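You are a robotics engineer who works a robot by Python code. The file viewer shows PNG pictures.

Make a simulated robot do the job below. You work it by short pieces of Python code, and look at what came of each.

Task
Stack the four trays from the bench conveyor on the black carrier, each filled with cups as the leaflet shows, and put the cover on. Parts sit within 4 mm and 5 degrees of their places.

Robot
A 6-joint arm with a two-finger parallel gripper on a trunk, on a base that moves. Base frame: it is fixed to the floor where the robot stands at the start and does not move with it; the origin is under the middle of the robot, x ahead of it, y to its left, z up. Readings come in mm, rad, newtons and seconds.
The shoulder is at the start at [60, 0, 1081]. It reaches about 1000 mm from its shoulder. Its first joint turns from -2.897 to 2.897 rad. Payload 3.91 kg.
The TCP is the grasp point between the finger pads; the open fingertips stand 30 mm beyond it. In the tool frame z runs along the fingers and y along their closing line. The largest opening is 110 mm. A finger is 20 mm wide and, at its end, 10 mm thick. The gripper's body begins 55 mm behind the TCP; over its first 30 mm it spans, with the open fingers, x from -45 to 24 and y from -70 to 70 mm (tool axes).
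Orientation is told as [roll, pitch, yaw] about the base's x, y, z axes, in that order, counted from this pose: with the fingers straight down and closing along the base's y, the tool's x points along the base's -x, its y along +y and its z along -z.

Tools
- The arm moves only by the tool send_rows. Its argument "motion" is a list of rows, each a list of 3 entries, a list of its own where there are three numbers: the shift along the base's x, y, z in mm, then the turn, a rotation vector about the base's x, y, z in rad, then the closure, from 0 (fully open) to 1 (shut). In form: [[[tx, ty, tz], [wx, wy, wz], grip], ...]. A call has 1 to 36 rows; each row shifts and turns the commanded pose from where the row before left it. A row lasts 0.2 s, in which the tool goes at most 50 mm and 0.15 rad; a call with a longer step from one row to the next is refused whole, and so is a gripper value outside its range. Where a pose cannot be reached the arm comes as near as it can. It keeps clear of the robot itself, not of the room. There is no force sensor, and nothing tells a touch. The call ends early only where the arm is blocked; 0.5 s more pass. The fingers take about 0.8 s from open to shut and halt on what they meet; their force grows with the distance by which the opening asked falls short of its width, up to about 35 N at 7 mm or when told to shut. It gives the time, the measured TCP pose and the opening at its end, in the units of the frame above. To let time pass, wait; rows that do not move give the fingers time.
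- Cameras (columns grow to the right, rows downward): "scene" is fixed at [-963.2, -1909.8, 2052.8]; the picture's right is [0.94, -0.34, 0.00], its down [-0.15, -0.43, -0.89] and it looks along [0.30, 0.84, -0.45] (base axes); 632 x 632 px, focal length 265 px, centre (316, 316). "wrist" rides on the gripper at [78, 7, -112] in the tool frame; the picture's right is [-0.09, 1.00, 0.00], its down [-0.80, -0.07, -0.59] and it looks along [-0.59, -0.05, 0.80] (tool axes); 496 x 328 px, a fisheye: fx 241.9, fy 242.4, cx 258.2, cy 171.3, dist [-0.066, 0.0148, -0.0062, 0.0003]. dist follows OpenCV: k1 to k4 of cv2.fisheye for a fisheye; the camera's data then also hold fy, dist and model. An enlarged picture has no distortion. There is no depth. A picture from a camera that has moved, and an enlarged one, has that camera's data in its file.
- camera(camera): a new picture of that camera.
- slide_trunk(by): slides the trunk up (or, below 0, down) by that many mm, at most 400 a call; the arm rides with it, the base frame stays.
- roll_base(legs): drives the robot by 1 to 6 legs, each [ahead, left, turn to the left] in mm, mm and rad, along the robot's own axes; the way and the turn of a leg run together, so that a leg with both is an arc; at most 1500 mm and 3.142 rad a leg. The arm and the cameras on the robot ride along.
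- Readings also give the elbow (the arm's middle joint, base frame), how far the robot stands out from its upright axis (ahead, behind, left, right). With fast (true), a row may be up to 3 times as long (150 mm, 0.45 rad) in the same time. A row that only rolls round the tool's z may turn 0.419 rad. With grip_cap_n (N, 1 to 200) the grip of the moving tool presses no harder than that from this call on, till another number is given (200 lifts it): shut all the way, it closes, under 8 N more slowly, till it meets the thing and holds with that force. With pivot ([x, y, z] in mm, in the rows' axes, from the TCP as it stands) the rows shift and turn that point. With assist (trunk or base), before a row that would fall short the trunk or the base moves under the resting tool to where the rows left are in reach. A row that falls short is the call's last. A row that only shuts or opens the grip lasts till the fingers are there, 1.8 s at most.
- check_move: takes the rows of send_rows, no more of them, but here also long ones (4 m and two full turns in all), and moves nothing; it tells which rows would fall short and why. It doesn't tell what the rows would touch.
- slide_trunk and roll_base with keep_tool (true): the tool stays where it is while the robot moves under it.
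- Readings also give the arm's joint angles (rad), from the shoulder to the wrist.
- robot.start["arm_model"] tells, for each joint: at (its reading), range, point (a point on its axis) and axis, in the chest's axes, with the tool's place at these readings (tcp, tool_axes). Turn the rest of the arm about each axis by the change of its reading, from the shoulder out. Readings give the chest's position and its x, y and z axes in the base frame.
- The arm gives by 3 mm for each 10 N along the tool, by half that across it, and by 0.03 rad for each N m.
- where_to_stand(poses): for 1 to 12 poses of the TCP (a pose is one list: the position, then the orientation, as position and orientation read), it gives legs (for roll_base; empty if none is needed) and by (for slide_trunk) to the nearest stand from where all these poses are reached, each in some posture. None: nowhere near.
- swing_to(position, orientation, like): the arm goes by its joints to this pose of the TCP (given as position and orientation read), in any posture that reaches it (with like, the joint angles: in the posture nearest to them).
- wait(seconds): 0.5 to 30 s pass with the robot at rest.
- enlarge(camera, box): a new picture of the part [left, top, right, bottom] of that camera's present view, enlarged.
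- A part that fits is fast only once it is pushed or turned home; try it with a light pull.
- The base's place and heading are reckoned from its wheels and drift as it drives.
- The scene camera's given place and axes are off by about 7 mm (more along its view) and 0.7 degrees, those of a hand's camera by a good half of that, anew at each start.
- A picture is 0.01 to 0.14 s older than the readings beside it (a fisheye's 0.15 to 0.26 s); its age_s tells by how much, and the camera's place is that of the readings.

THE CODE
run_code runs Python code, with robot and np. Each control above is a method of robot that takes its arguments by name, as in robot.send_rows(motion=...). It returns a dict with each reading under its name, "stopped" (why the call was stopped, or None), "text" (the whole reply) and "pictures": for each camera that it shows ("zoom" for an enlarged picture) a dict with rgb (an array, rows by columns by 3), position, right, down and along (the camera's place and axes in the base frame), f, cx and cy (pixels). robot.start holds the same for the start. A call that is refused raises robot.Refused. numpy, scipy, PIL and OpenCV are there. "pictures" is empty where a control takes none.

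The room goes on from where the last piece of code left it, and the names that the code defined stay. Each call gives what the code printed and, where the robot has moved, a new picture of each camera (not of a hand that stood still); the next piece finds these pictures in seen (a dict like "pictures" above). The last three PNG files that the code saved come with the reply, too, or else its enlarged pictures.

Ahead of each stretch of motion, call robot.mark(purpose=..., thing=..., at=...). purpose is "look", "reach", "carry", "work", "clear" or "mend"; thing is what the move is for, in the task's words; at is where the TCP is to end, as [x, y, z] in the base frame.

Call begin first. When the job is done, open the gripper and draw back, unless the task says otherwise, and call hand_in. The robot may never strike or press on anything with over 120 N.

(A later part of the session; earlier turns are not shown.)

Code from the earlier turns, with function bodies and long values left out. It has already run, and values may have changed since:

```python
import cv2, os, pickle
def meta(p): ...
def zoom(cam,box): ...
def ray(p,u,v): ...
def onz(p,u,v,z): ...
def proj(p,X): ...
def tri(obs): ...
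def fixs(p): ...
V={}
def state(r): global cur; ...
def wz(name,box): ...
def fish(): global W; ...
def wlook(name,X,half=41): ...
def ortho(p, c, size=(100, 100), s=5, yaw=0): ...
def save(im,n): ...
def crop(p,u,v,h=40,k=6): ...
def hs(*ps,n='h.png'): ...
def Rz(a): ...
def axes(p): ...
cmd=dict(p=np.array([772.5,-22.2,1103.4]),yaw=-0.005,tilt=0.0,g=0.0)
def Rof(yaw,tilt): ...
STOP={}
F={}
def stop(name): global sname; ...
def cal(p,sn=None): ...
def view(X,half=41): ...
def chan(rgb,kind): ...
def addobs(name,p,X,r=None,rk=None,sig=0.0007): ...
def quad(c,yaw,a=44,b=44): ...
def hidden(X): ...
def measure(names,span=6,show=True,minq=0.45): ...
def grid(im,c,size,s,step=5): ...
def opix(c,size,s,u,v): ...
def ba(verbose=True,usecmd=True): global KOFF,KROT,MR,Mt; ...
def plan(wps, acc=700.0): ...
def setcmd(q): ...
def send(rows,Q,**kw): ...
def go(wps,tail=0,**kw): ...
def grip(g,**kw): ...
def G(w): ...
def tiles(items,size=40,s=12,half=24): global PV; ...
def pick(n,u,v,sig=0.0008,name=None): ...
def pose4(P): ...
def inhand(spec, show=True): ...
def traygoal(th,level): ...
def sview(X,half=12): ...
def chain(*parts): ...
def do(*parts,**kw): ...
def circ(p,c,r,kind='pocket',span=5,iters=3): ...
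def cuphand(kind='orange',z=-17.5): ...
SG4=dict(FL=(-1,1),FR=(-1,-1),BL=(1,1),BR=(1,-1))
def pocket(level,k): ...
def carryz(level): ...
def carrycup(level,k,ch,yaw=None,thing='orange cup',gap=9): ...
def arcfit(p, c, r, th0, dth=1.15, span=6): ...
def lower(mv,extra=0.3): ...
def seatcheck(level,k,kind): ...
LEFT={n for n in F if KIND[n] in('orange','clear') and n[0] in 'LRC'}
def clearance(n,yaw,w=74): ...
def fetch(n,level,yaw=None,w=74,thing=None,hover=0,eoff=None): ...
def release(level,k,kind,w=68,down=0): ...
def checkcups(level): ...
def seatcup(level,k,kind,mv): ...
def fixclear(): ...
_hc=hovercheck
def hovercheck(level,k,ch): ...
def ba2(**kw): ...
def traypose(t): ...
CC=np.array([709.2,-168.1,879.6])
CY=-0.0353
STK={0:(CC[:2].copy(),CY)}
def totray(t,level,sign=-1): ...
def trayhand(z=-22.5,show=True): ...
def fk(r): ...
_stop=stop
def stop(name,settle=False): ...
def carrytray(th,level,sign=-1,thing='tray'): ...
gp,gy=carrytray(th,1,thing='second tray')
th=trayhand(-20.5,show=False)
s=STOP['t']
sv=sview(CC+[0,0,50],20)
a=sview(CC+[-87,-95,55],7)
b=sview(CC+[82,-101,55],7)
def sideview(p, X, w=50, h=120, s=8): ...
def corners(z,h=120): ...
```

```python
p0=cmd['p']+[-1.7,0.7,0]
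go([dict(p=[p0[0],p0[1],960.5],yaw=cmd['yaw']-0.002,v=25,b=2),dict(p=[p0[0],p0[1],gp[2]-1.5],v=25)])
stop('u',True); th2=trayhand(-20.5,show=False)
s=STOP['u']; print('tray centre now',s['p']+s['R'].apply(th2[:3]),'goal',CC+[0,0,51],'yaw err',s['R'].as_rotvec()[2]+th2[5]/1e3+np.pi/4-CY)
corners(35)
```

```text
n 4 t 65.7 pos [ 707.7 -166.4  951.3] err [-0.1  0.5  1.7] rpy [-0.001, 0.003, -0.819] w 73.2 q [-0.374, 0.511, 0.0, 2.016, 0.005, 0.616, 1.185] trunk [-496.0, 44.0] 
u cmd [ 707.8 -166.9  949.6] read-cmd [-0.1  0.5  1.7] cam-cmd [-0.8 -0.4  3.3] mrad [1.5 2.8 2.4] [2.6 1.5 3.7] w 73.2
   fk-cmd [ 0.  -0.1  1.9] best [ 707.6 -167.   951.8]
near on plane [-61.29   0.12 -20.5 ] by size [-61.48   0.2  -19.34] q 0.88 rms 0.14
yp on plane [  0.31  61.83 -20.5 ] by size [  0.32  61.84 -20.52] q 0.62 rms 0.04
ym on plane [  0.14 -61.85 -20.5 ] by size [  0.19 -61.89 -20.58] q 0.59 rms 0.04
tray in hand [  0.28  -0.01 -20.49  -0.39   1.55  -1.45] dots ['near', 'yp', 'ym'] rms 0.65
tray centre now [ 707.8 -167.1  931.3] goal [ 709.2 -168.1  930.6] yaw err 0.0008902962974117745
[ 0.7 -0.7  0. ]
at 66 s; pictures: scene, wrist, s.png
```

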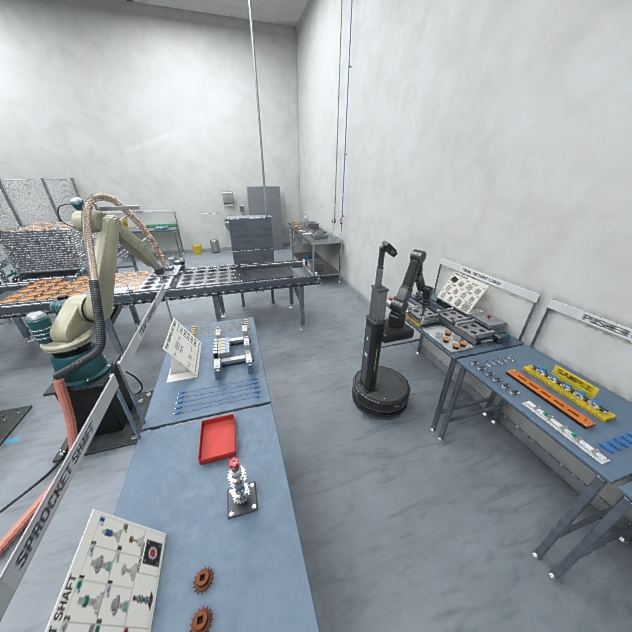

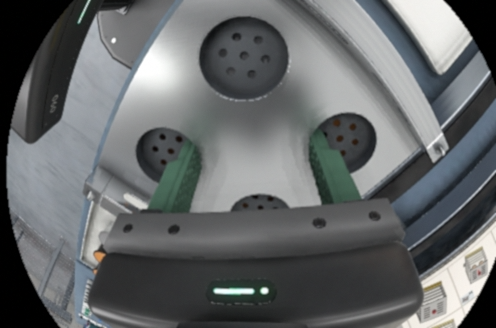

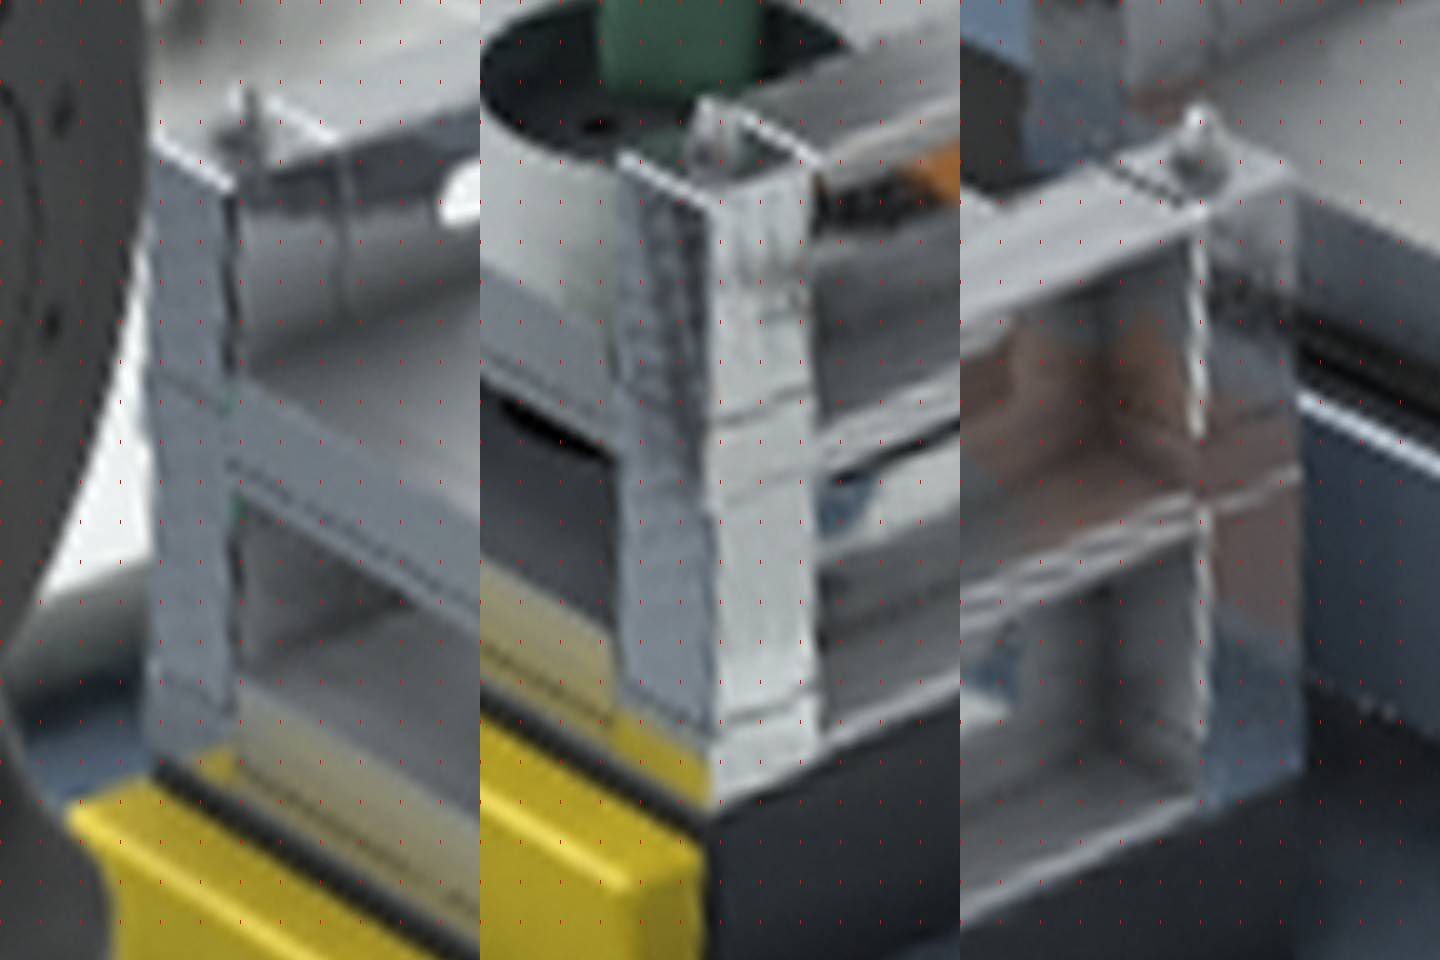

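```python
p=cal(V['a_tray']); print('conveyor edge',onz(p,250,124,910),onz(p,490,114,910))
PLATE={0:893.6,1:931.1}; STK[0]=(np.array([708.5,-167.6]),CY); STK[1]=(np.array([707.9,-167.2]),CY)
def platez(l): return PLATE[l] if l in PLATE else PLATE[max(PLATE)]+37.5*(l-max(PLATE))
def pocket(level,k):
    c,y=STK.get(level,STK[max(STK)]); return np.r_[c+Rz(y).apply([43.6*SG4[k][0],43.6*SG4[k][1],0])[:2],platez(level)]
def carryz(level): return platez(level)+30+13+48
def hovercheck(level,k,ch):
    m=_hc(level,k,ch); s=STOP[sname]; e=s['p']-s['pk']; off=m-0.5*e
    return np.r_[0.8*off[:2],off[2]+0.5*e[2]]
def seatcup(level,k,kind,mv):
    lower(mv,1.0); stop('s%d%s'%(level,k)); c2=cuphand(kind); s=STOP[sname]; d=s['p']+s['R'].apply(c2)-pocket(level,k)-[0,0,19]
    print('cup vs seat',d); assert abs(d[2])<2.8 and np.hypot(*d[:2])<4
    release(level,k,kind)
for n in('L2','L3','L4','L5','L6','CL2'): print(n,F[n])
for n in LEFT: F[n][2]=883.2
robot.mark(purpose='clear',thing='second tray',at=[708,-167,1010])
grip(G(92))
EOFF=np.array([0.2,0.6,0.0])
fetch('CL2',1); LEFT.discard('CL2')
stop('v'); ch=cuphand('clear')
measure(['L2','L3','L4','L5','L6'],show=False,minq=0.6)
```

```text
conveyor edge [836.8 -36.8 910. ] [841.9  78.5 910. ]
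L2 [674.3 120.9 883.3]
L3 [711.  245.2 883.2]
L4 [693.5 325.8 883.3]
L5 [791.  243.7 883.2]
L6 [767.7 325.6 883.2]
CL2 [776.  156.  883.2]
n 1 t 67.2 pos [ 707.4 -166.3  951.4] err [-0.4  0.6  1.8] rpy [-0.003, 0.001, -0.819] w 88.2 q [-0.375, 0.51, 0.0, 2.016, 0.002, 0.62, 1.19] trunk [-496.0, 44.0] STOPPED stopped in row 1: the arm was blocked; the commanded pose is now the measured one
t: 67.2
position: [707.4, -166.3, 951.4]
orientation: [-0.003, 0.001, -0.819]
grip_width: 88.2
joint angles: [-0.375, 0.51, 0.0, 2.016, 0.002, 0.62, 1.19]
elbow: [530.4, -167.2, 1478.9]
joints allow a turn about the tool's z of: [1.745, -4.189]
trunk travel left (down, up): [-496.0, 44.0]
robot x, y, heading: [314.8, -225.0, -0.004]
stands out: [451.0, 280.0, 280.0, 280.0]
chest position: [313.3, -226.3, 1080.8]
chest axes: [[1.0, -0.005, -0.0007], [0.005, 1.0, -0.0004], [0.0007, 0.0004, 1.0]]
stopped in row 1: the arm was blocked; the commanded pose is now the measured one
Traceback (most recent call last):
  File "code52", line 18, in <module>
    grip(G(92))
    ~~~~^^^^^^^
  File "code16", line 89, in grip
    q=np.r_[cmd['p'],cmd['yaw'],cmd['tilt'],g]; return send([[[0,0,0],[0,0,0],float(g)]],[q],**kw)
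                                                       ~~~~^^^^^^^^^^^^^^^^^^^^^^^^^^^^^^^^^^^^^^^
  File "code16", line 83, in send
    if r['stopped']: print(r['text']); raise RuntimeError('stopped')
                                       ^^^^^^^^^^^^^^^^^^^^^^^^^^^^^
RuntimeError: stopped
at 67 s; pictures: scene, wrist
```

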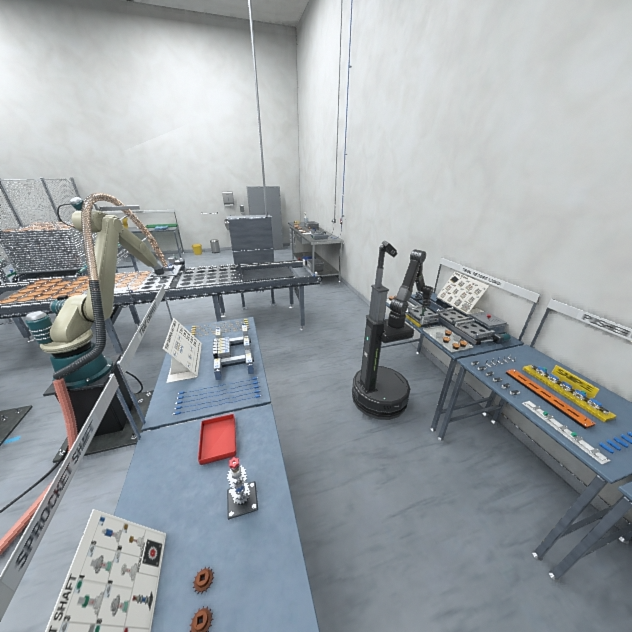

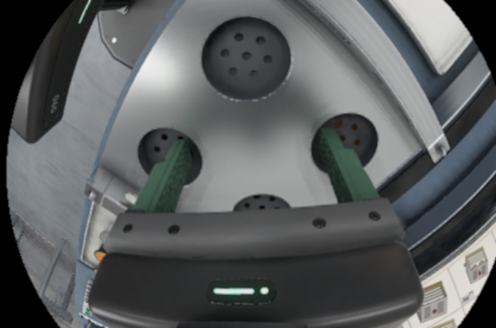

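```python
stop('u2',True); s=STOP['u2']
th2=trayhand(-20.5,show=False); print('tray centre now',s['p']+s['R'].apply(th2[:3]),cur['grip_width'],cur['joint angles'])
cmd['p']=s['p'].copy(); cmd['yaw']=-0.8195; cmd['g']=G(92)
corners(35)
```

```text
u2 cmd [ 707.8 -166.9  949.6] read-cmd [-0.3  0.2  1.8] cam-cmd [-0.5 -0.8  2. ] mrad [-0.6  2.1  1.4] [2.3 2.4 1.4] w 88.2
   fk-cmd [-0.1 -0.6  2. ] best [ 707.6 -167.4  951.5]
near on plane [-61.26   0.98 -20.5 ] by size [-61.43   1.05 -19.4 ] q 0.88 rms 0.14
yp on plane [  0.42  62.67 -20.5 ] by size [  0.45  62.7  -20.56] q 0.81 rms 0.05
ym on plane [ -0.04 -60.96 -20.5 ] by size [  0.29 -61.25 -21.05] q 0.79 rms 0.04
tray in hand [  0.29   0.79 -20.58   2.27   3.31  -2.51] dots ['near', 'yp'] rms 0.73
tray centre now [ 708.3 -167.   930.9] 88.2 [-0.374, 0.511, 0.0, 2.016, 0.002, 0.618, 1.187]
[ 0.7 -0.7  0. ]
at 68 s; pictures: scene, wrist, s.png
```

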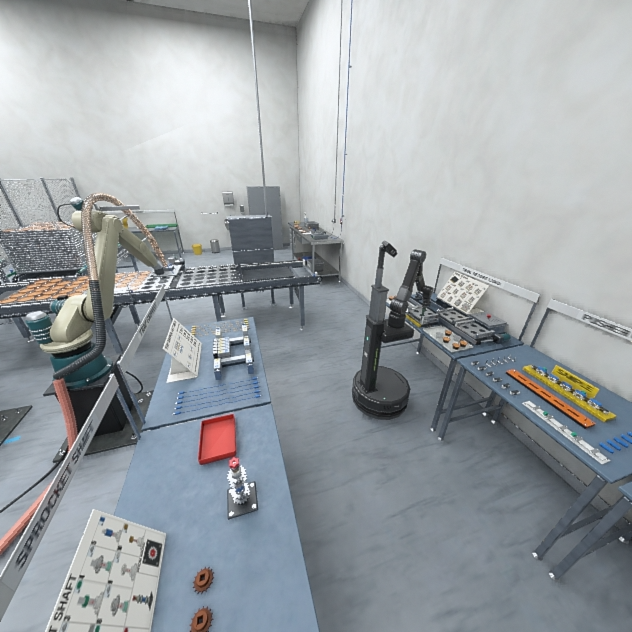

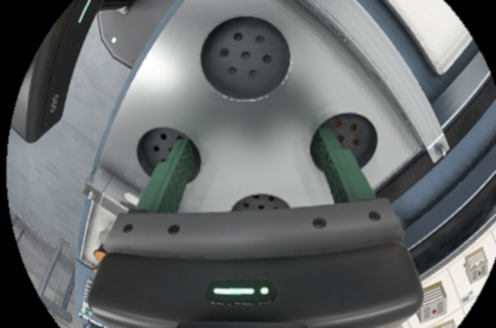

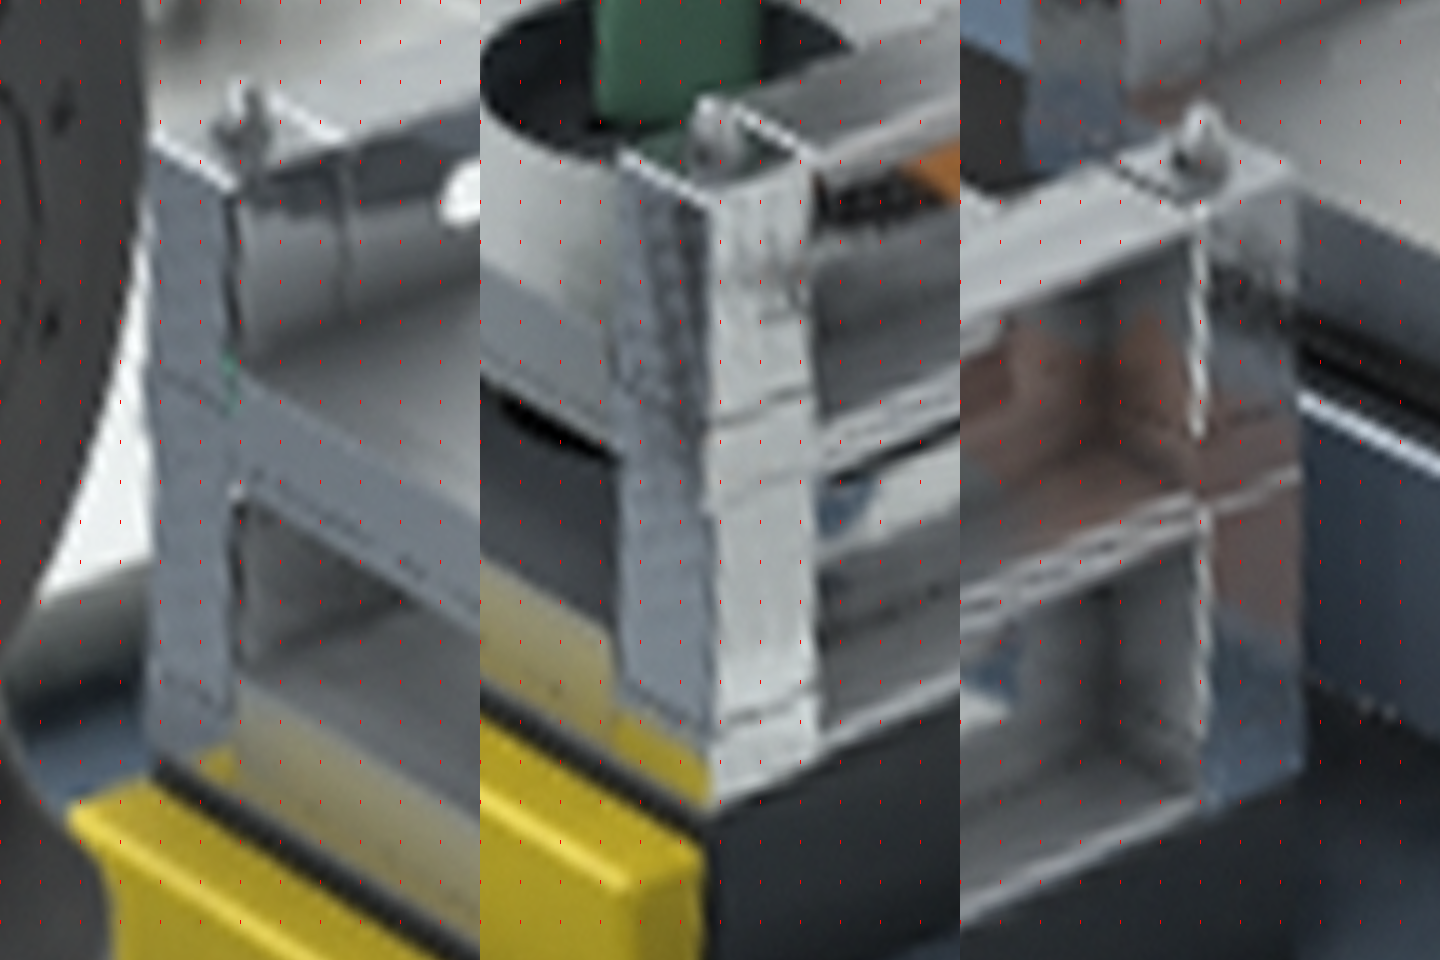

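```python
STK[1]=(np.array([708.0,-167.1]),CY)
EOFF=np.array([0.2,0.6,0.0])
fetch('CL2',1); LEFT.discard('CL2')
stop('v'); ch=cuphand('clear')
measure(['L2','L3','L4','L5','L6'],show=False,minq=0.6)
```

```text
clearance 21.0
n 15 t 73.5 pos [776.7 154.6 900.2] err [ 0.9 -0.8  0. ] rpy [-0.007, 0.004, -0.821] w 56.4 q [-0.876, 0.922, 0.0, 1.365, 0.009, 0.857, 1.688] trunk [-496.0, 44.0] 
v cmd [775.8 155.4 900.2] read-cmd [ 0.9 -0.8  0. ] cam-cmd [ 1.9 -2.4  0.2] mrad [-1.8  7.8 -1.5] [ 2.4  7.9 -1.3] w 56.4
   fk-cmd [ 1.5 -2.5 -0. ] best [777.2 153.3 900.2]
cup in hand [ -1.37  -0.07 -17.5 ] q 0.69 rms 0.00 world [776.09 154.31 882.73]
L2 [674.  119.  883.2] d [-0.3 -1.9  0. ] r 26.49 q 1.00 rms 0.04 
L5 [790.4 241.4 883.2] d [-0.6 -2.3  0. ] r 26.46 q 1.00 rms 0.04
at 74 s; pictures: scene, wrist, k.png
```

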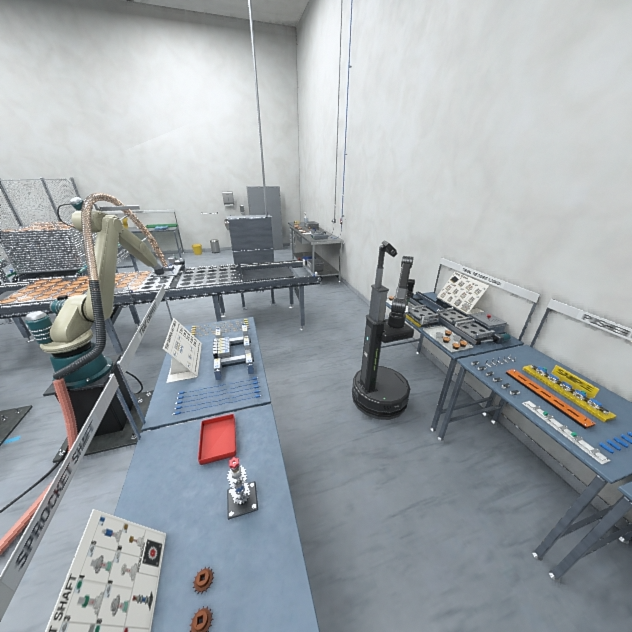

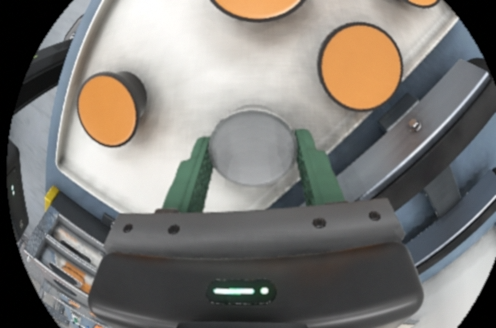

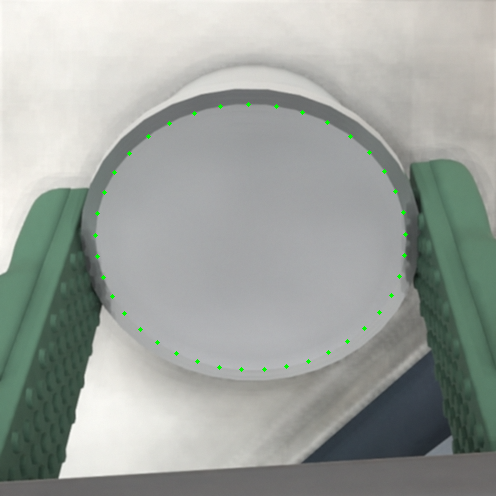

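```python
TRIM=np.array([0,-0.004,0.0])
_send=send
def send(rows,Q,**kw):
    global TRIM
    if TRIM.any() and len(rows)>6:
        for i in(2,3,4,5): rows[i][1]=(np.array(rows[i][1])+TRIM/4).tolist()
        TRIM=np.zeros(3)
    return _send(rows,Q,**kw)
def carrycup(level,k,ch,yaw=None,thing='orange cup',gap=9):
    yaw=cmd['yaw'] if yaw is None else yaw
    seat=pocket(level,k)+[0,0,19]-Rz(yaw).apply(ch)-EOFF
    robot.mark(purpose='carry',thing=thing,at=seat.round().tolist())
    p0=cmd['p']; H=carryz(level)
    # rise clear of the other cups, then slant up to pass over the stack's rails
    d=seat[:2]-p0[:2]; L=np.linalg.norm(d); free=max(abs(p0[1]-CC[1])-106-85,0); f=min(free/abs(d[1]),0.45)
    wp=[dict(p=[p0[0],p0[1],925],v=130,b=0.1)]
    if f*L>50 and H>1005: wp+=[dict(p=[p0[0],p0[1],975],v=200,b=30),dict(p=[*(p0[:2]+f*d),H+8],v=220,b=30)]
    else: wp+=[dict(p=[p0[0],p0[1],H+8],v=200,b=36)]
    go(wp+[dict(p=[seat[0],seat[1],H+4],yaw=yaw,v=220,b=24),dict(p=seat+[0,0,11+gap],v=100)])
    return seat
EOFF=np.array([0.3,-0.8,0.0])
seat=carrycup(1,'BR',ch,thing='clear cup')
stop('w',True); mv=hovercheck(1,'BR',ch)
```

```text
n 14 t 77.4 pos [ 750.4 -213.5  988.5] err [-0.3 -1.1  0.9] rpy [0.003, -0.002, -0.819] w 56.4 q [-0.215, 0.478, 0.0, 1.885, 0.0, 0.777, 1.031] trunk [-496.0, 44.0] 
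w cmd [ 750.7 -212.4  987.6] read-cmd [-0.3 -1.1  0.8] cam-cmd [-0.2 -1.3  0.5] mrad [ 0.6 -3.6  0.5] [ 0.1 -1.3 -2.5] w 56.4
   fk-cmd [-0.2 -0.9  0.9] best [ 750.5 -213.4  988.4]
target pocket [ 750.4 -212.5  931.1] vs map [ 0.3 -0.3  0. ] q 1.00 offset [  0.8   0.  -20.8] track [-0.2 -1.1  0.8]
at 78 s; pictures: scene, wrist, p.png
```

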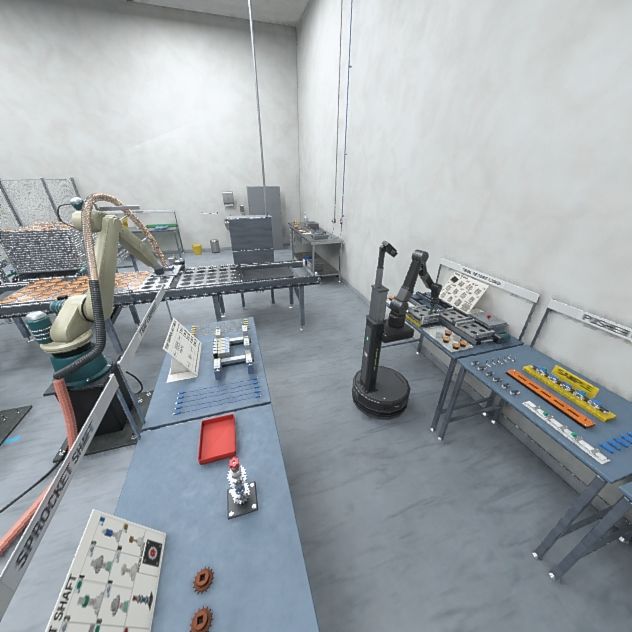

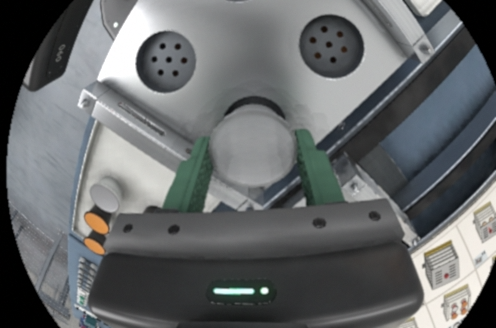

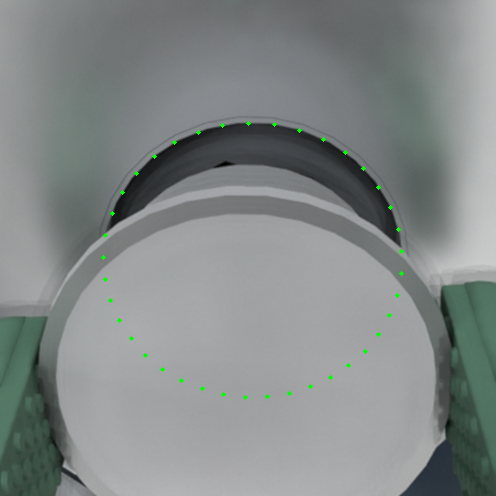

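```python
measure(['CR1','R4','R5'],show=False,minq=0.55); fixclear()
def seatcup(level,k,kind,mv):
    lower(mv,0.5); stop('s%d%s'%(level,k)); c2=cuphand(kind); s=STOP[sname]; d=s['p']+s['R'].apply(c2)-pocket(level,k)-[0,0,19]
    print('cup vs seat',d); assert abs(d[2])<2.5 and np.hypot(*d[:2])<4
    release(level,k,kind)
seatcup(1,'BR','clear',mv)
EOFF=np.array([0.3,-0.8,0.0]); F['L2'][:2]=[674.2,119.6]
fetch('L2',1); LEFT.discard('L2')
stop('x'); ch=cuphand('orange')
measure(['L3','L4','L5','L6'],show=False,minq=0.6)
```

```text
CR1 [ 650.3 -457.8  883.2] d [0.1 0.6 0. ] r 26.35 q 0.74 rms 0.00 
R4 [ 647.  -540.1  883.2] d [-0.3  0.6  0. ] r 26.37 q 1.00 rms 0.04 
R5 [ 652.3 -637.7  883.2] d [-0.7  0.3  0. ] r 26.36 q 1.00 rms 0.07 
n 3 t 78.8 pos [ 751.8 -213.3  967.4] err [ 0.4 -1.   0.7] rpy [0.001, -0.002, -0.819] w 56.4 q [-0.216, 0.527, 0.0, 1.899, -0.002, 0.716, 1.033] trunk [-496.0, 44.0] 
s1BR cmd [ 751.4 -212.3  966.7] read-cmd [ 0.4 -1.   0.7] cam-cmd [ 1.  -1.8 -0.1] mrad [-0.8 -2.1  0.5] [ 1.  -1.7  0.1] w 56.4
   fk-cmd [-0.3 -0.7  0.8] best [ 751.6 -213.4  967.2]
cup in hand [ -0.9   -0.1  -18.03] q 0.68 rms 0.00 world [ 750.95 -212.82  949.22]
cup vs seat [ 0.9 -0.6 -0.9]
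n 1 t 79.6 pos [ 750.  -213.5  967.4] err [-1.4 -1.2  0.7] rpy [0.0, 0.002, -0.822] w 68.7 q [-0.215, 0.527, 0.0, 1.901, 0.0, 0.714, 1.031] trunk [-496.0, 44.0] 
clearance 57.8
n 15 t 84.4 pos [675.  121.  900.8] err [1.1 0.6 0.6] rpy [0.001, 0.003, -0.82] w 57.3 q [-1.0, 0.789, 0.0, 1.682, 0.003, 0.668, 1.815] trunk [-496.0, 44.0] 
x cmd [673.9 120.4 900.2] read-cmd [1.1 0.6 0.6] cam-cmd [ 1.8 -1.  -0.8] mrad [ 2.9  1.3 -0.5] [ 3.1  0.3 -0.9] w 57.3
   fk-cmd [ 2.2 -1.1  0. ] best [675.7 119.7 900.2]
cup in hand [ -1.27  -0.01 -17.72] q 1.00 rms 0.03 world [674.83 120.7  882.44]
L3 [710.5 244.3 883.2] d [-0.5 -0.9  0. ] r 26.57 q 1.00 rms 0.05 
L5 [790.6 243.  883.2] d [-0.4 -0.7  0. ] r 26.56 q 1.00 rms 0.06
at 84 s; pictures: scene, wrist, k.png
```

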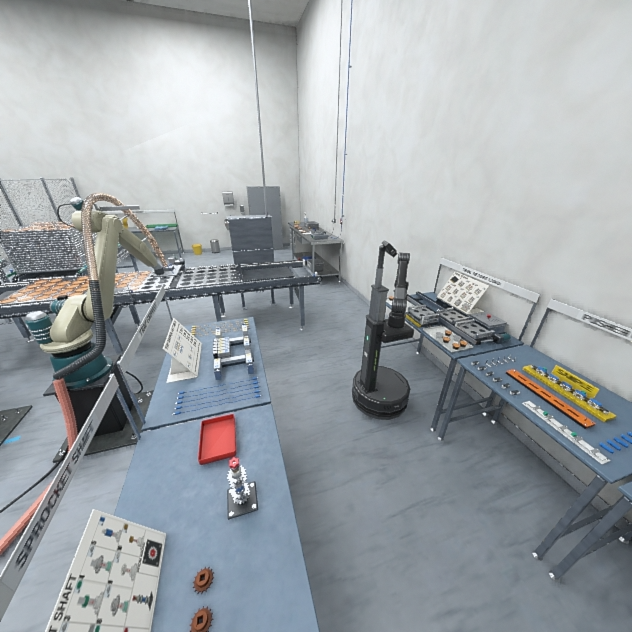

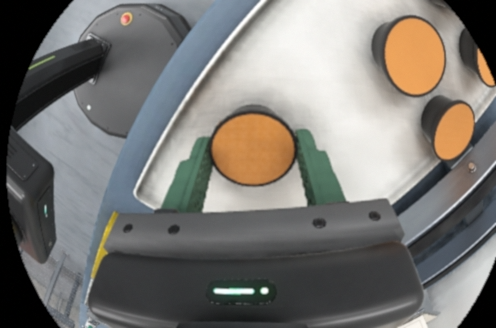

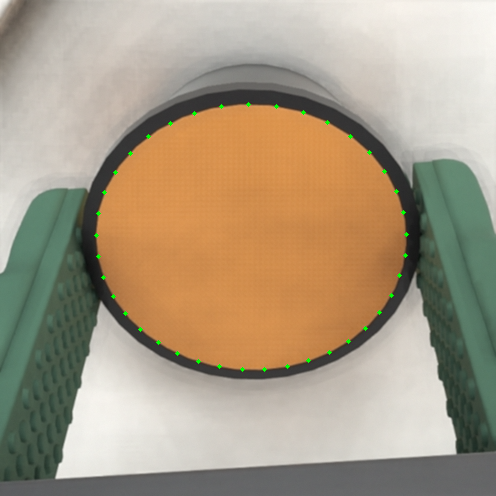

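```python
EOFF=np.array([-0.1,-0.9,0.3])
seat=carrycup(1,'FR',ch)
stop('y',True); mv=hovercheck(1,'FR',ch); checkcups(1)
```

```text
n 14 t 87.6 pos [ 664.1 -209.8  988.4] err [ 0.2 -0.6  0.9] rpy [-0.004, 0.002, -0.821] w 57.3 q [-0.291, 0.337, 0.0, 2.119, 0.002, 0.689, 1.107] trunk [-496.0, 44.0] 
y cmd [ 663.9 -209.2  987.5] read-cmd [ 0.1 -0.5  1.3] cam-cmd [-0.7  0.2 -0.6] mrad [ 0.1  2.8 -1.5] [ 0.8  3.1 -1.8] w 57.3
   fk-cmd [ 0.4 -0.3  0.2] best [ 663.9 -209.4  987.8]
target pocket [ 662.5 -209.5  931.1] vs map [-0.4 -0.4  0. ] q 1.00 offset [ -0.5  -1.  -20. ] track [ 0.1 -0.3  0.3]
 placed 1 BR clear on plane [0. 0. 0.] by size [0. 0. 0.] q 0.38 rms 0.00
at 88 s; pictures: scene, wrist, p.png
```

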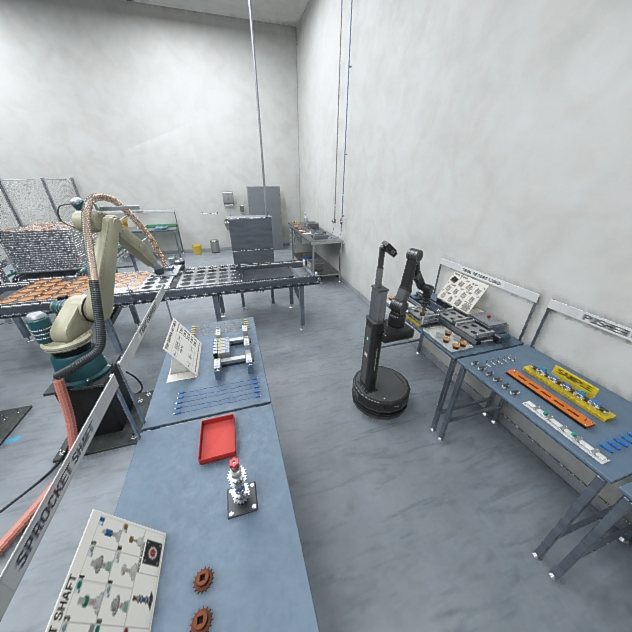

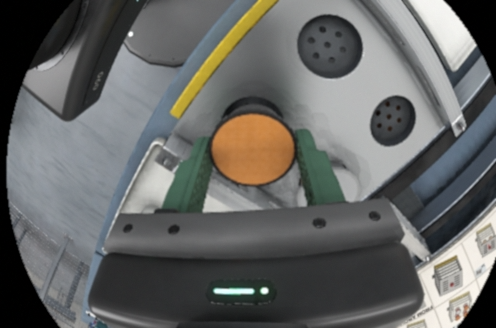

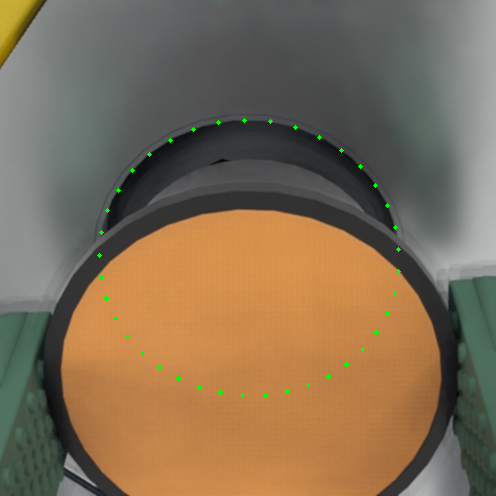

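```python
seatcup(1,'FR','orange',mv)
EOFF=np.array([1.3,-1.0,0.0]); F['L3'][:2]=[710.6,244.3]; F['L5'][:2]=[790.6,242.6]
fetch('L3',1,yaw=np.radians(-42)); LEFT.discard('L3')
stop('z'); ch=cuphand('orange')
measure(['L4','L5','L6'],show=False,minq=0.6)
```

```text
n 3 t 89.1 pos [ 662.6 -210.7  967.4] err [-0.9 -0.7  0.2] rpy [-0.002, 0.002, -0.821] w 57.3 q [-0.293, 0.393, 0.0, 2.14, 0.0, 0.613, 1.108] trunk [-496.0, 44.0] 
s1FR cmd [ 663.5 -210.   967.2] read-cmd [-0.9 -0.7  0.2] cam-cmd [-1.   0.2  0.8] mrad [ 0.1  2.8 -1.5] [ 0.6  1.7 -2.3] w 57.3
   fk-cmd [-0.1  0.8  0.3] best [ 663.  -209.7  967.6]
cup in hand [ -1.23  -0.07 -17.75] q 1.00 rms 0.03 world [ 662.03 -208.84  949.86]
cup vs seat [-0.9  0.3 -0.2]
n 1 t 89.9 pos [ 661.  -209.2  967.2] err [-2.5  0.8  0. ] rpy [-0.004, 0.002, -0.821] w 68.2 q [-0.293, 0.393, 0.0, 2.142, 0.0, 0.609, 1.108] trunk [-496.0, 44.0] 
clearance 22.0
n 18 t 95.3 pos [708.7 247.2 899.5] err [-0.6  1.9 -0.7] rpy [0.0, 0.002, -0.733] w 56.9 q [-1.07, 0.96, 0.0, 1.278, 0.003, 0.901, 1.798] trunk [-496.0, 44.0] 
z cmd [709.3 245.3 900.2] read-cmd [-0.6  1.9 -0.7] cam-cmd [ 0.2  1.3 -0.3] mrad [1.3 1.5 0. ] [ 3.3 -0.6  1.5] w 56.9
   fk-cmd [0.3 0.1 0.2] best [709.4 246.2 900. ]
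cup in hand [  2.85  -0.12 -17.08] q 1.00 rms 0.04 world [711.4  244.19 882.96]
L4 [693.4 324.3 883.2] d [-0.1 -1.5  0. ] r 26.48 q 1.00 rms 0.03 
L6 [767.5 324.1 883.2] d [-0.2 -1.5  0. ] r 26.50 q 1.00 rms 0.03
at 95 s; pictures: scene, wrist, k.png
```

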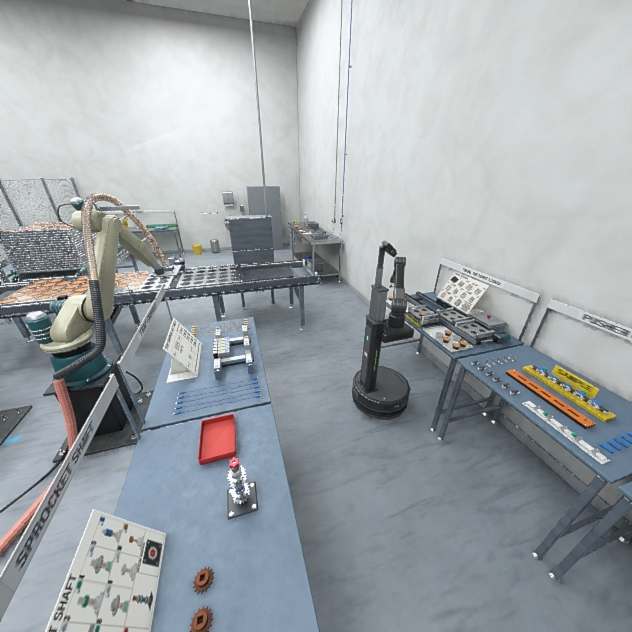

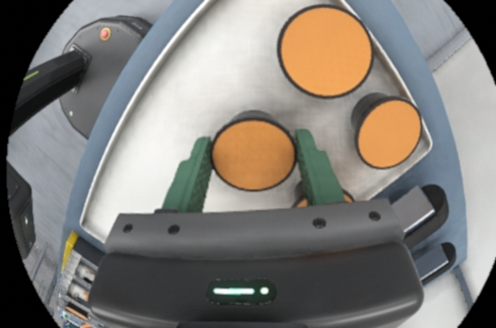

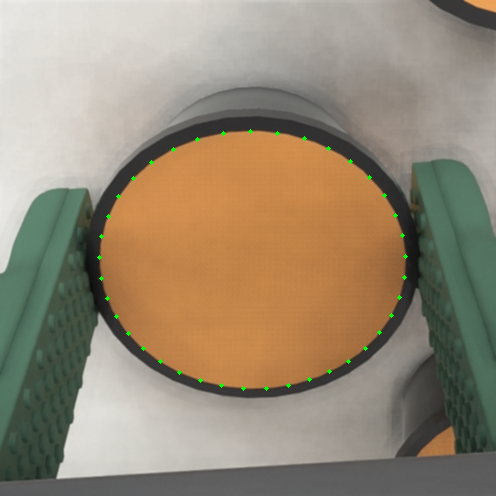

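```python
F['L4'][:2]=[693.4,324.5];F['L6'][:2]=[767.5,324.3]
EOFF=np.array([-0.1,-0.5,0.3])
seat=carrycup(1,'FL',ch)
stop('a1',True); mv=hovercheck(1,'FL',ch)
```

```text
n 14 t 98.5 pos [ 664.5 -118.8  987. ] err [0.5 0.7 0.1] rpy [0.0, 0.004, -0.733] w 56.6 q [-0.571, 0.37, 0.0, 2.066, 0.003, 0.703, 1.295] trunk [-496.0, 44.0] 
a1 cmd [ 664.  -119.5  986.9] read-cmd [0.6 0.8 0.5] cam-cmd [0.9 0.2 0.6] mrad [1.3 1.5 0. ] [2.  2.1 0.4] w 56.6
   fk-cmd [1.6 1.1 0.6] best [ 665.2 -118.7  987.5]
target pocket [ 666.2 -121.6  931.1] vs map [0.2 0.4 0. ] q 1.00 offset [ -1.   -0.9 -20.3] track [1.2 0.8 0.6]
at 99 s; pictures: scene, wrist, p.png
```

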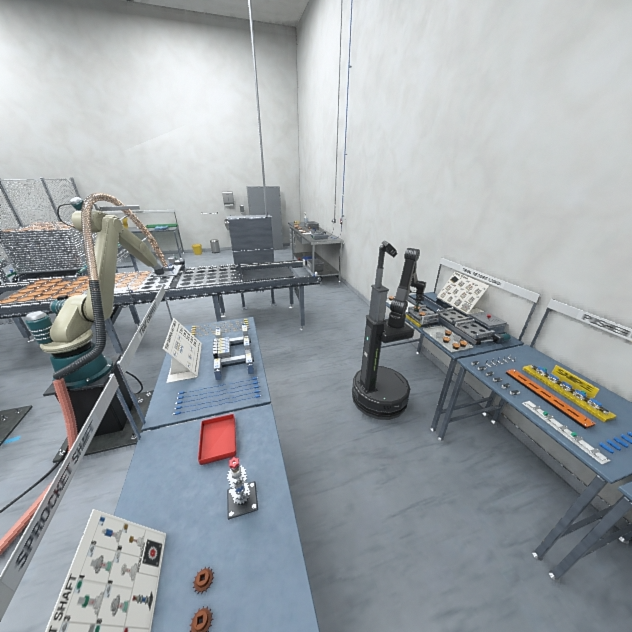

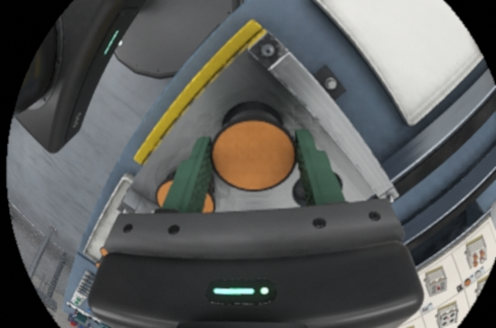

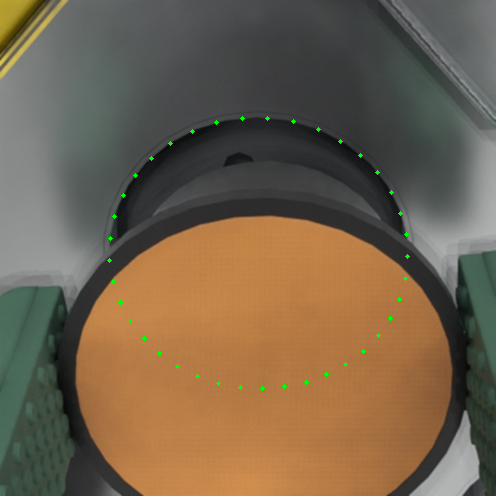

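```python
seatcup(1,'FL','orange',mv)
EOFF=np.array([0.3,0.0,0.0])
fetch('L5',1); LEFT.discard('L5')
stop('a2'); ch=cuphand('orange')
```

```text
n 3 t 100.1 pos [ 663.6 -119.2  967.6] err [0.4 1.  1.2] rpy [0.002, 0.002, -0.733] w 56.6 q [-0.572, 0.422, 0.0, 2.089, 0.003, 0.627, 1.299] trunk [-496.0, 44.0] 
s1FL cmd [ 663.2 -120.2  966.4] read-cmd [0.4 1.  1.2] cam-cmd [0.1 1.6 1.3] mrad [2.8 0.1 0. ] [ 3.3 -1.4  0.3] w 56.6
   fk-cmd [1.2 1.4 1.1] best [ 663.9 -118.9  967.6]
cup in hand [  2.87  -0.09 -16.98] q 1.00 rms 0.03 world [ 666.03 -120.81  950.57]
cup vs seat [0.1 1.2 0.5]
n 1 t 100.9 pos [ 663.2 -119.5  966.3] err [-0.   0.7 -0.1] rpy [0.0, 0.002, -0.733] w 67.3 q [-0.572, 0.426, 0.0, 2.091, 0.003, 0.623, 1.297] trunk [-496.0, 44.0] 
clearance 32.9
n 16 t 106.5 pos [790.2 241.2 898. ] err [-0.1 -1.4 -2.2] rpy [0.0, 0.001, -0.733] w 56.4 q [-0.951, 1.04, 0.0, 1.101, 0.0, 0.997, 1.681] trunk [-496.0, 44.0] 
a2 cmd [790.3 242.6 900.2] read-cmd [-0.1 -1.4 -2.2] cam-cmd [ 1.2 -1.7 -3.3] mrad [0.7 0.7 0. ] [ 2.5 -0.3  0.5] w 56.4
   fk-cmd [ 0.6 -3.  -0.8] best [790.9 240.4 898.4]
cup in hand [ -0.78  -0.08 -14.69] q 1.00 rms 0.04 world [790.24 240.84 883.7 ]
at 107 s; pictures: scene, wrist, k.png
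```

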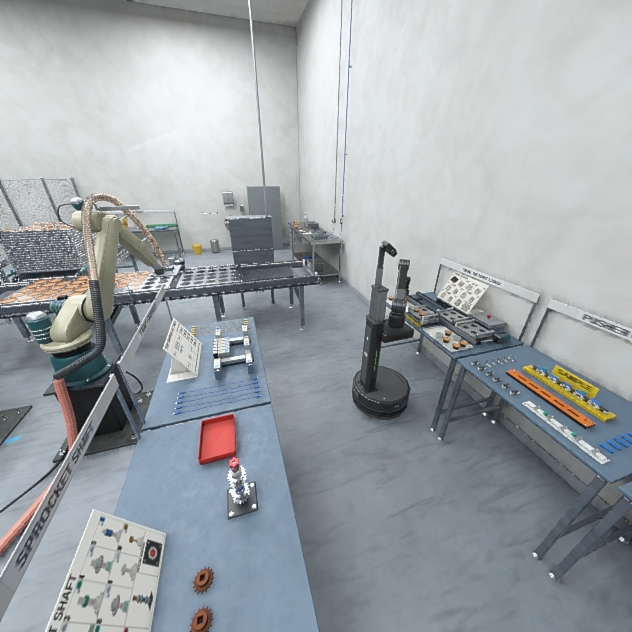

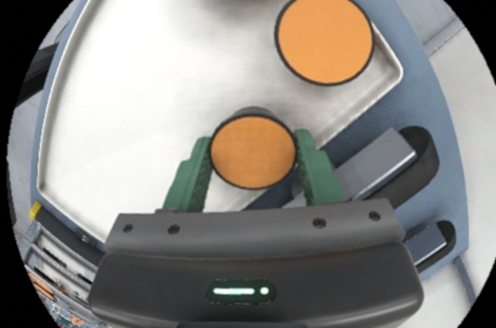

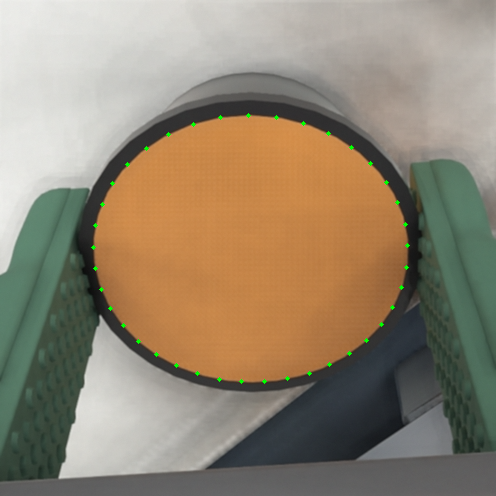

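```python
EOFF=np.array([0.3,0.0,0.3])
seat=carrycup(1,'BL',ch)
stop('a3',True); ch=cuphand('orange'); mv=hovercheck(1,'BL',ch); checkcups(1)
measure(['CR1','R4','R5','R3'],show=False,minq=0.55); fixclear()
```

```text
n 14 t 109.7 pos [ 755.4 -124.3  983.5] err [ 2.   1.2 -1. ] rpy [0.0, 0.001, -0.733] w 56.4 q [-0.431, 0.52, 0.0, 1.84, 0.002, 0.782, 1.159] trunk [-496.0, 44.0] 
a3 cmd [ 753.4 -125.5  984.5] read-cmd [ 1.9  1.4 -0.7] cam-cmd [ 1.2 -0.1 -1. ] mrad [0.7 0.7 0. ] [ 0.9 -0.3  0.9] w 56.4
   fk-cmd [ 1.1  0.6 -1.4] best [ 754.8 -124.9  983.4]
cup in hand [ -0.77  -0.08 -14.69] q 1.00 rms 0.04 world [ 754.16 -124.44  968.68]
target pocket [ 754.  -124.7  931.1] vs map [0.9 0.4 0. ] q 1.00 offset [ -0.2  -0.2 -18.6] track [ 1.3  0.6 -1.1]
 placed 1 BR clear on plane [ 0.3 -0.6  0. ] by size [-0.1  0.5  1.1] q 0.36 rms 0.00
 placed 1 FR orange on plane [-0.7  0.1  0. ] by size [-0.5  0.6  0.6] q 1.00 rms 0.04
 placed 1 FL orange on plane [-1.   1.1  0. ] by size [-0.8  1.4  0.7] q 1.00 rms 0.03
CR1 [ 650.7 -458.6  883.2] d [ 0.6 -0.2  0. ] r 26.46 q 0.74 rms 0.00 
R4 [ 647.2 -540.9  883.2] d [-0.1 -0.3  0. ] r 26.46 q 1.00 rms 0.06 
R5 [ 652.7 -639.   883.2] d [-0.3 -1.   0. ] r 26.54 q 0.99 rms 0.11
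at 110 s; pictures: scene, wrist, k.png, p.png
```

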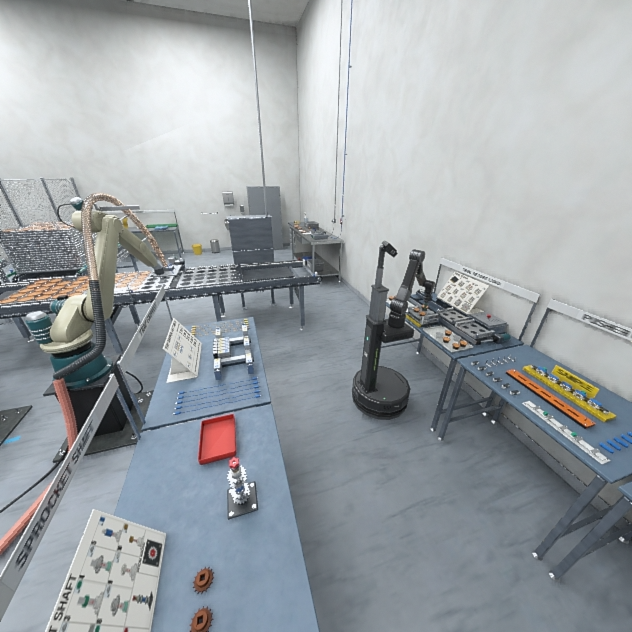

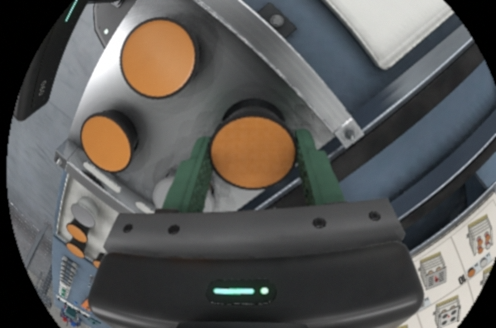

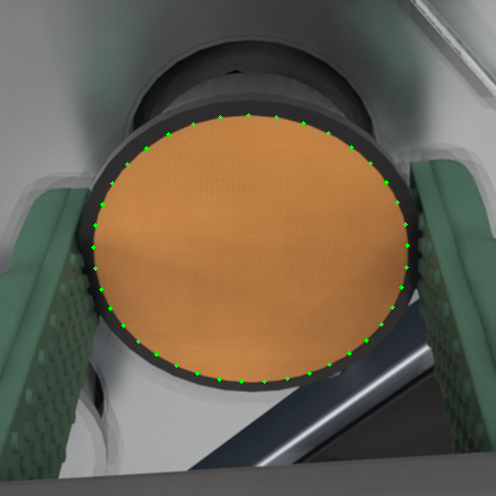

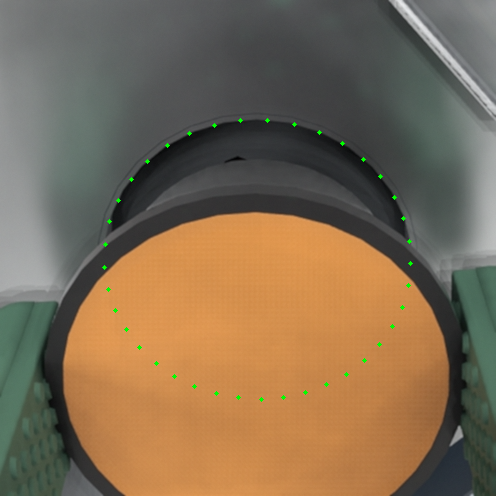

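```python
seatcup(1,'BL','orange',mv)
def totray(t,level,sign=-1,z=946.5):
    c,y=traypose(t); tg=np.array([c[0]+0.2,c[1]+0.3,z]); p0=cmd['p']; H=max(platez(level)+30+30+16,1006)
    robot.mark(purpose='reach',thing='tray',at=tg.round().tolist())
    do([dict(p=[p0[0],p0[1],H+3],v=160,b=22),dict(p=[tg[0],tg[1],H],yaw=y+sign*np.pi/4,g=G(95),v=230,b=24),dict(p=tg+[0,0,20],v=130,b=0.1),dict(p=tg,v=55)],grip_cap_n=200)
totray('T3',1)
stop('a4',True); th=trayhand(-22)
```

```text
n 3 t 111.1 pos [ 754.3 -123.7  965. ] err [1.  2.  0.1] rpy [0.0, 0.001, -0.733] w 56.4 q [-0.433, 0.557, 0.0, 1.855, 0.0, 0.728, 1.161] trunk [-496.0, 44.0] 
s1BL cmd [ 753.3 -125.7  964.9] read-cmd [1.  2.  0.1] cam-cmd [-0.5  0.6  0.3] mrad [0.7 0.7 0. ] [1.5 0.6 1.4] w 56.4
   fk-cmd [ 0.7  0.5 -0. ] best [ 753.8 -124.8  965. ]
cup in hand [ -0.77  -0.08 -14.7 ] q 1.00 rms 0.04 world [ 753.17 -124.34  950.25]
cup vs seat [0.1 0.7 0.2]
n 1 t 111.7 pos [ 752.7 -125.8  963.9] err [-0.6 -0.1 -1. ] rpy [0.0, 0.001, -0.733] w 68.4 q [-0.433, 0.557, 0.0, 1.857, 0.0, 0.726, 1.161] trunk [-496.0, 44.0] 
T3 ['FL', 'FR', 'BR'] [ 934.5 -295.3] yaw -0.0141 z 924.1 res 0.29
n 11 t 115.2 pos [ 933.7 -296.3  945.9] err [-1.  -1.3 -0.6] rpy [-0.001, 0.002, -0.797] w 95.8 q [0.0, 0.86, 0.0, 1.319, 0.0, 0.963, 0.791] trunk [-496.0, 44.0] 
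a4 cmd [ 934.7 -295.   946.5] read-cmd [-1.  -1.1 -0.4] cam-cmd [ 0.5 -1.1  0.2] mrad [0.7 2.1 2.5] [1.7 1.  3.8] w 95.8
   fk-cmd [-0.9  0.1  0.3] best [ 934.1 -295.5  946.6]
near on plane [-60.46   0.71 -22.  ] by size [-60.51   0.72 -21.71] q 0.93 rms 0.14
yp on plane [  0.83  61.94 -22.  ] by size [  1.43  62.31 -22.97] q 0.82 rms 0.05
ym on plane [  0.41 -60.93 -22.  ] by size [  1.2  -61.61 -23.3 ] q 0.78 rms 0.04
tray in hand [  1.23   0.4  -22.98   0.48   4.87  -2.84] dots ['near'] rms 0.78
at 116 s; pictures: scene, wrist, k.png, h.png
```

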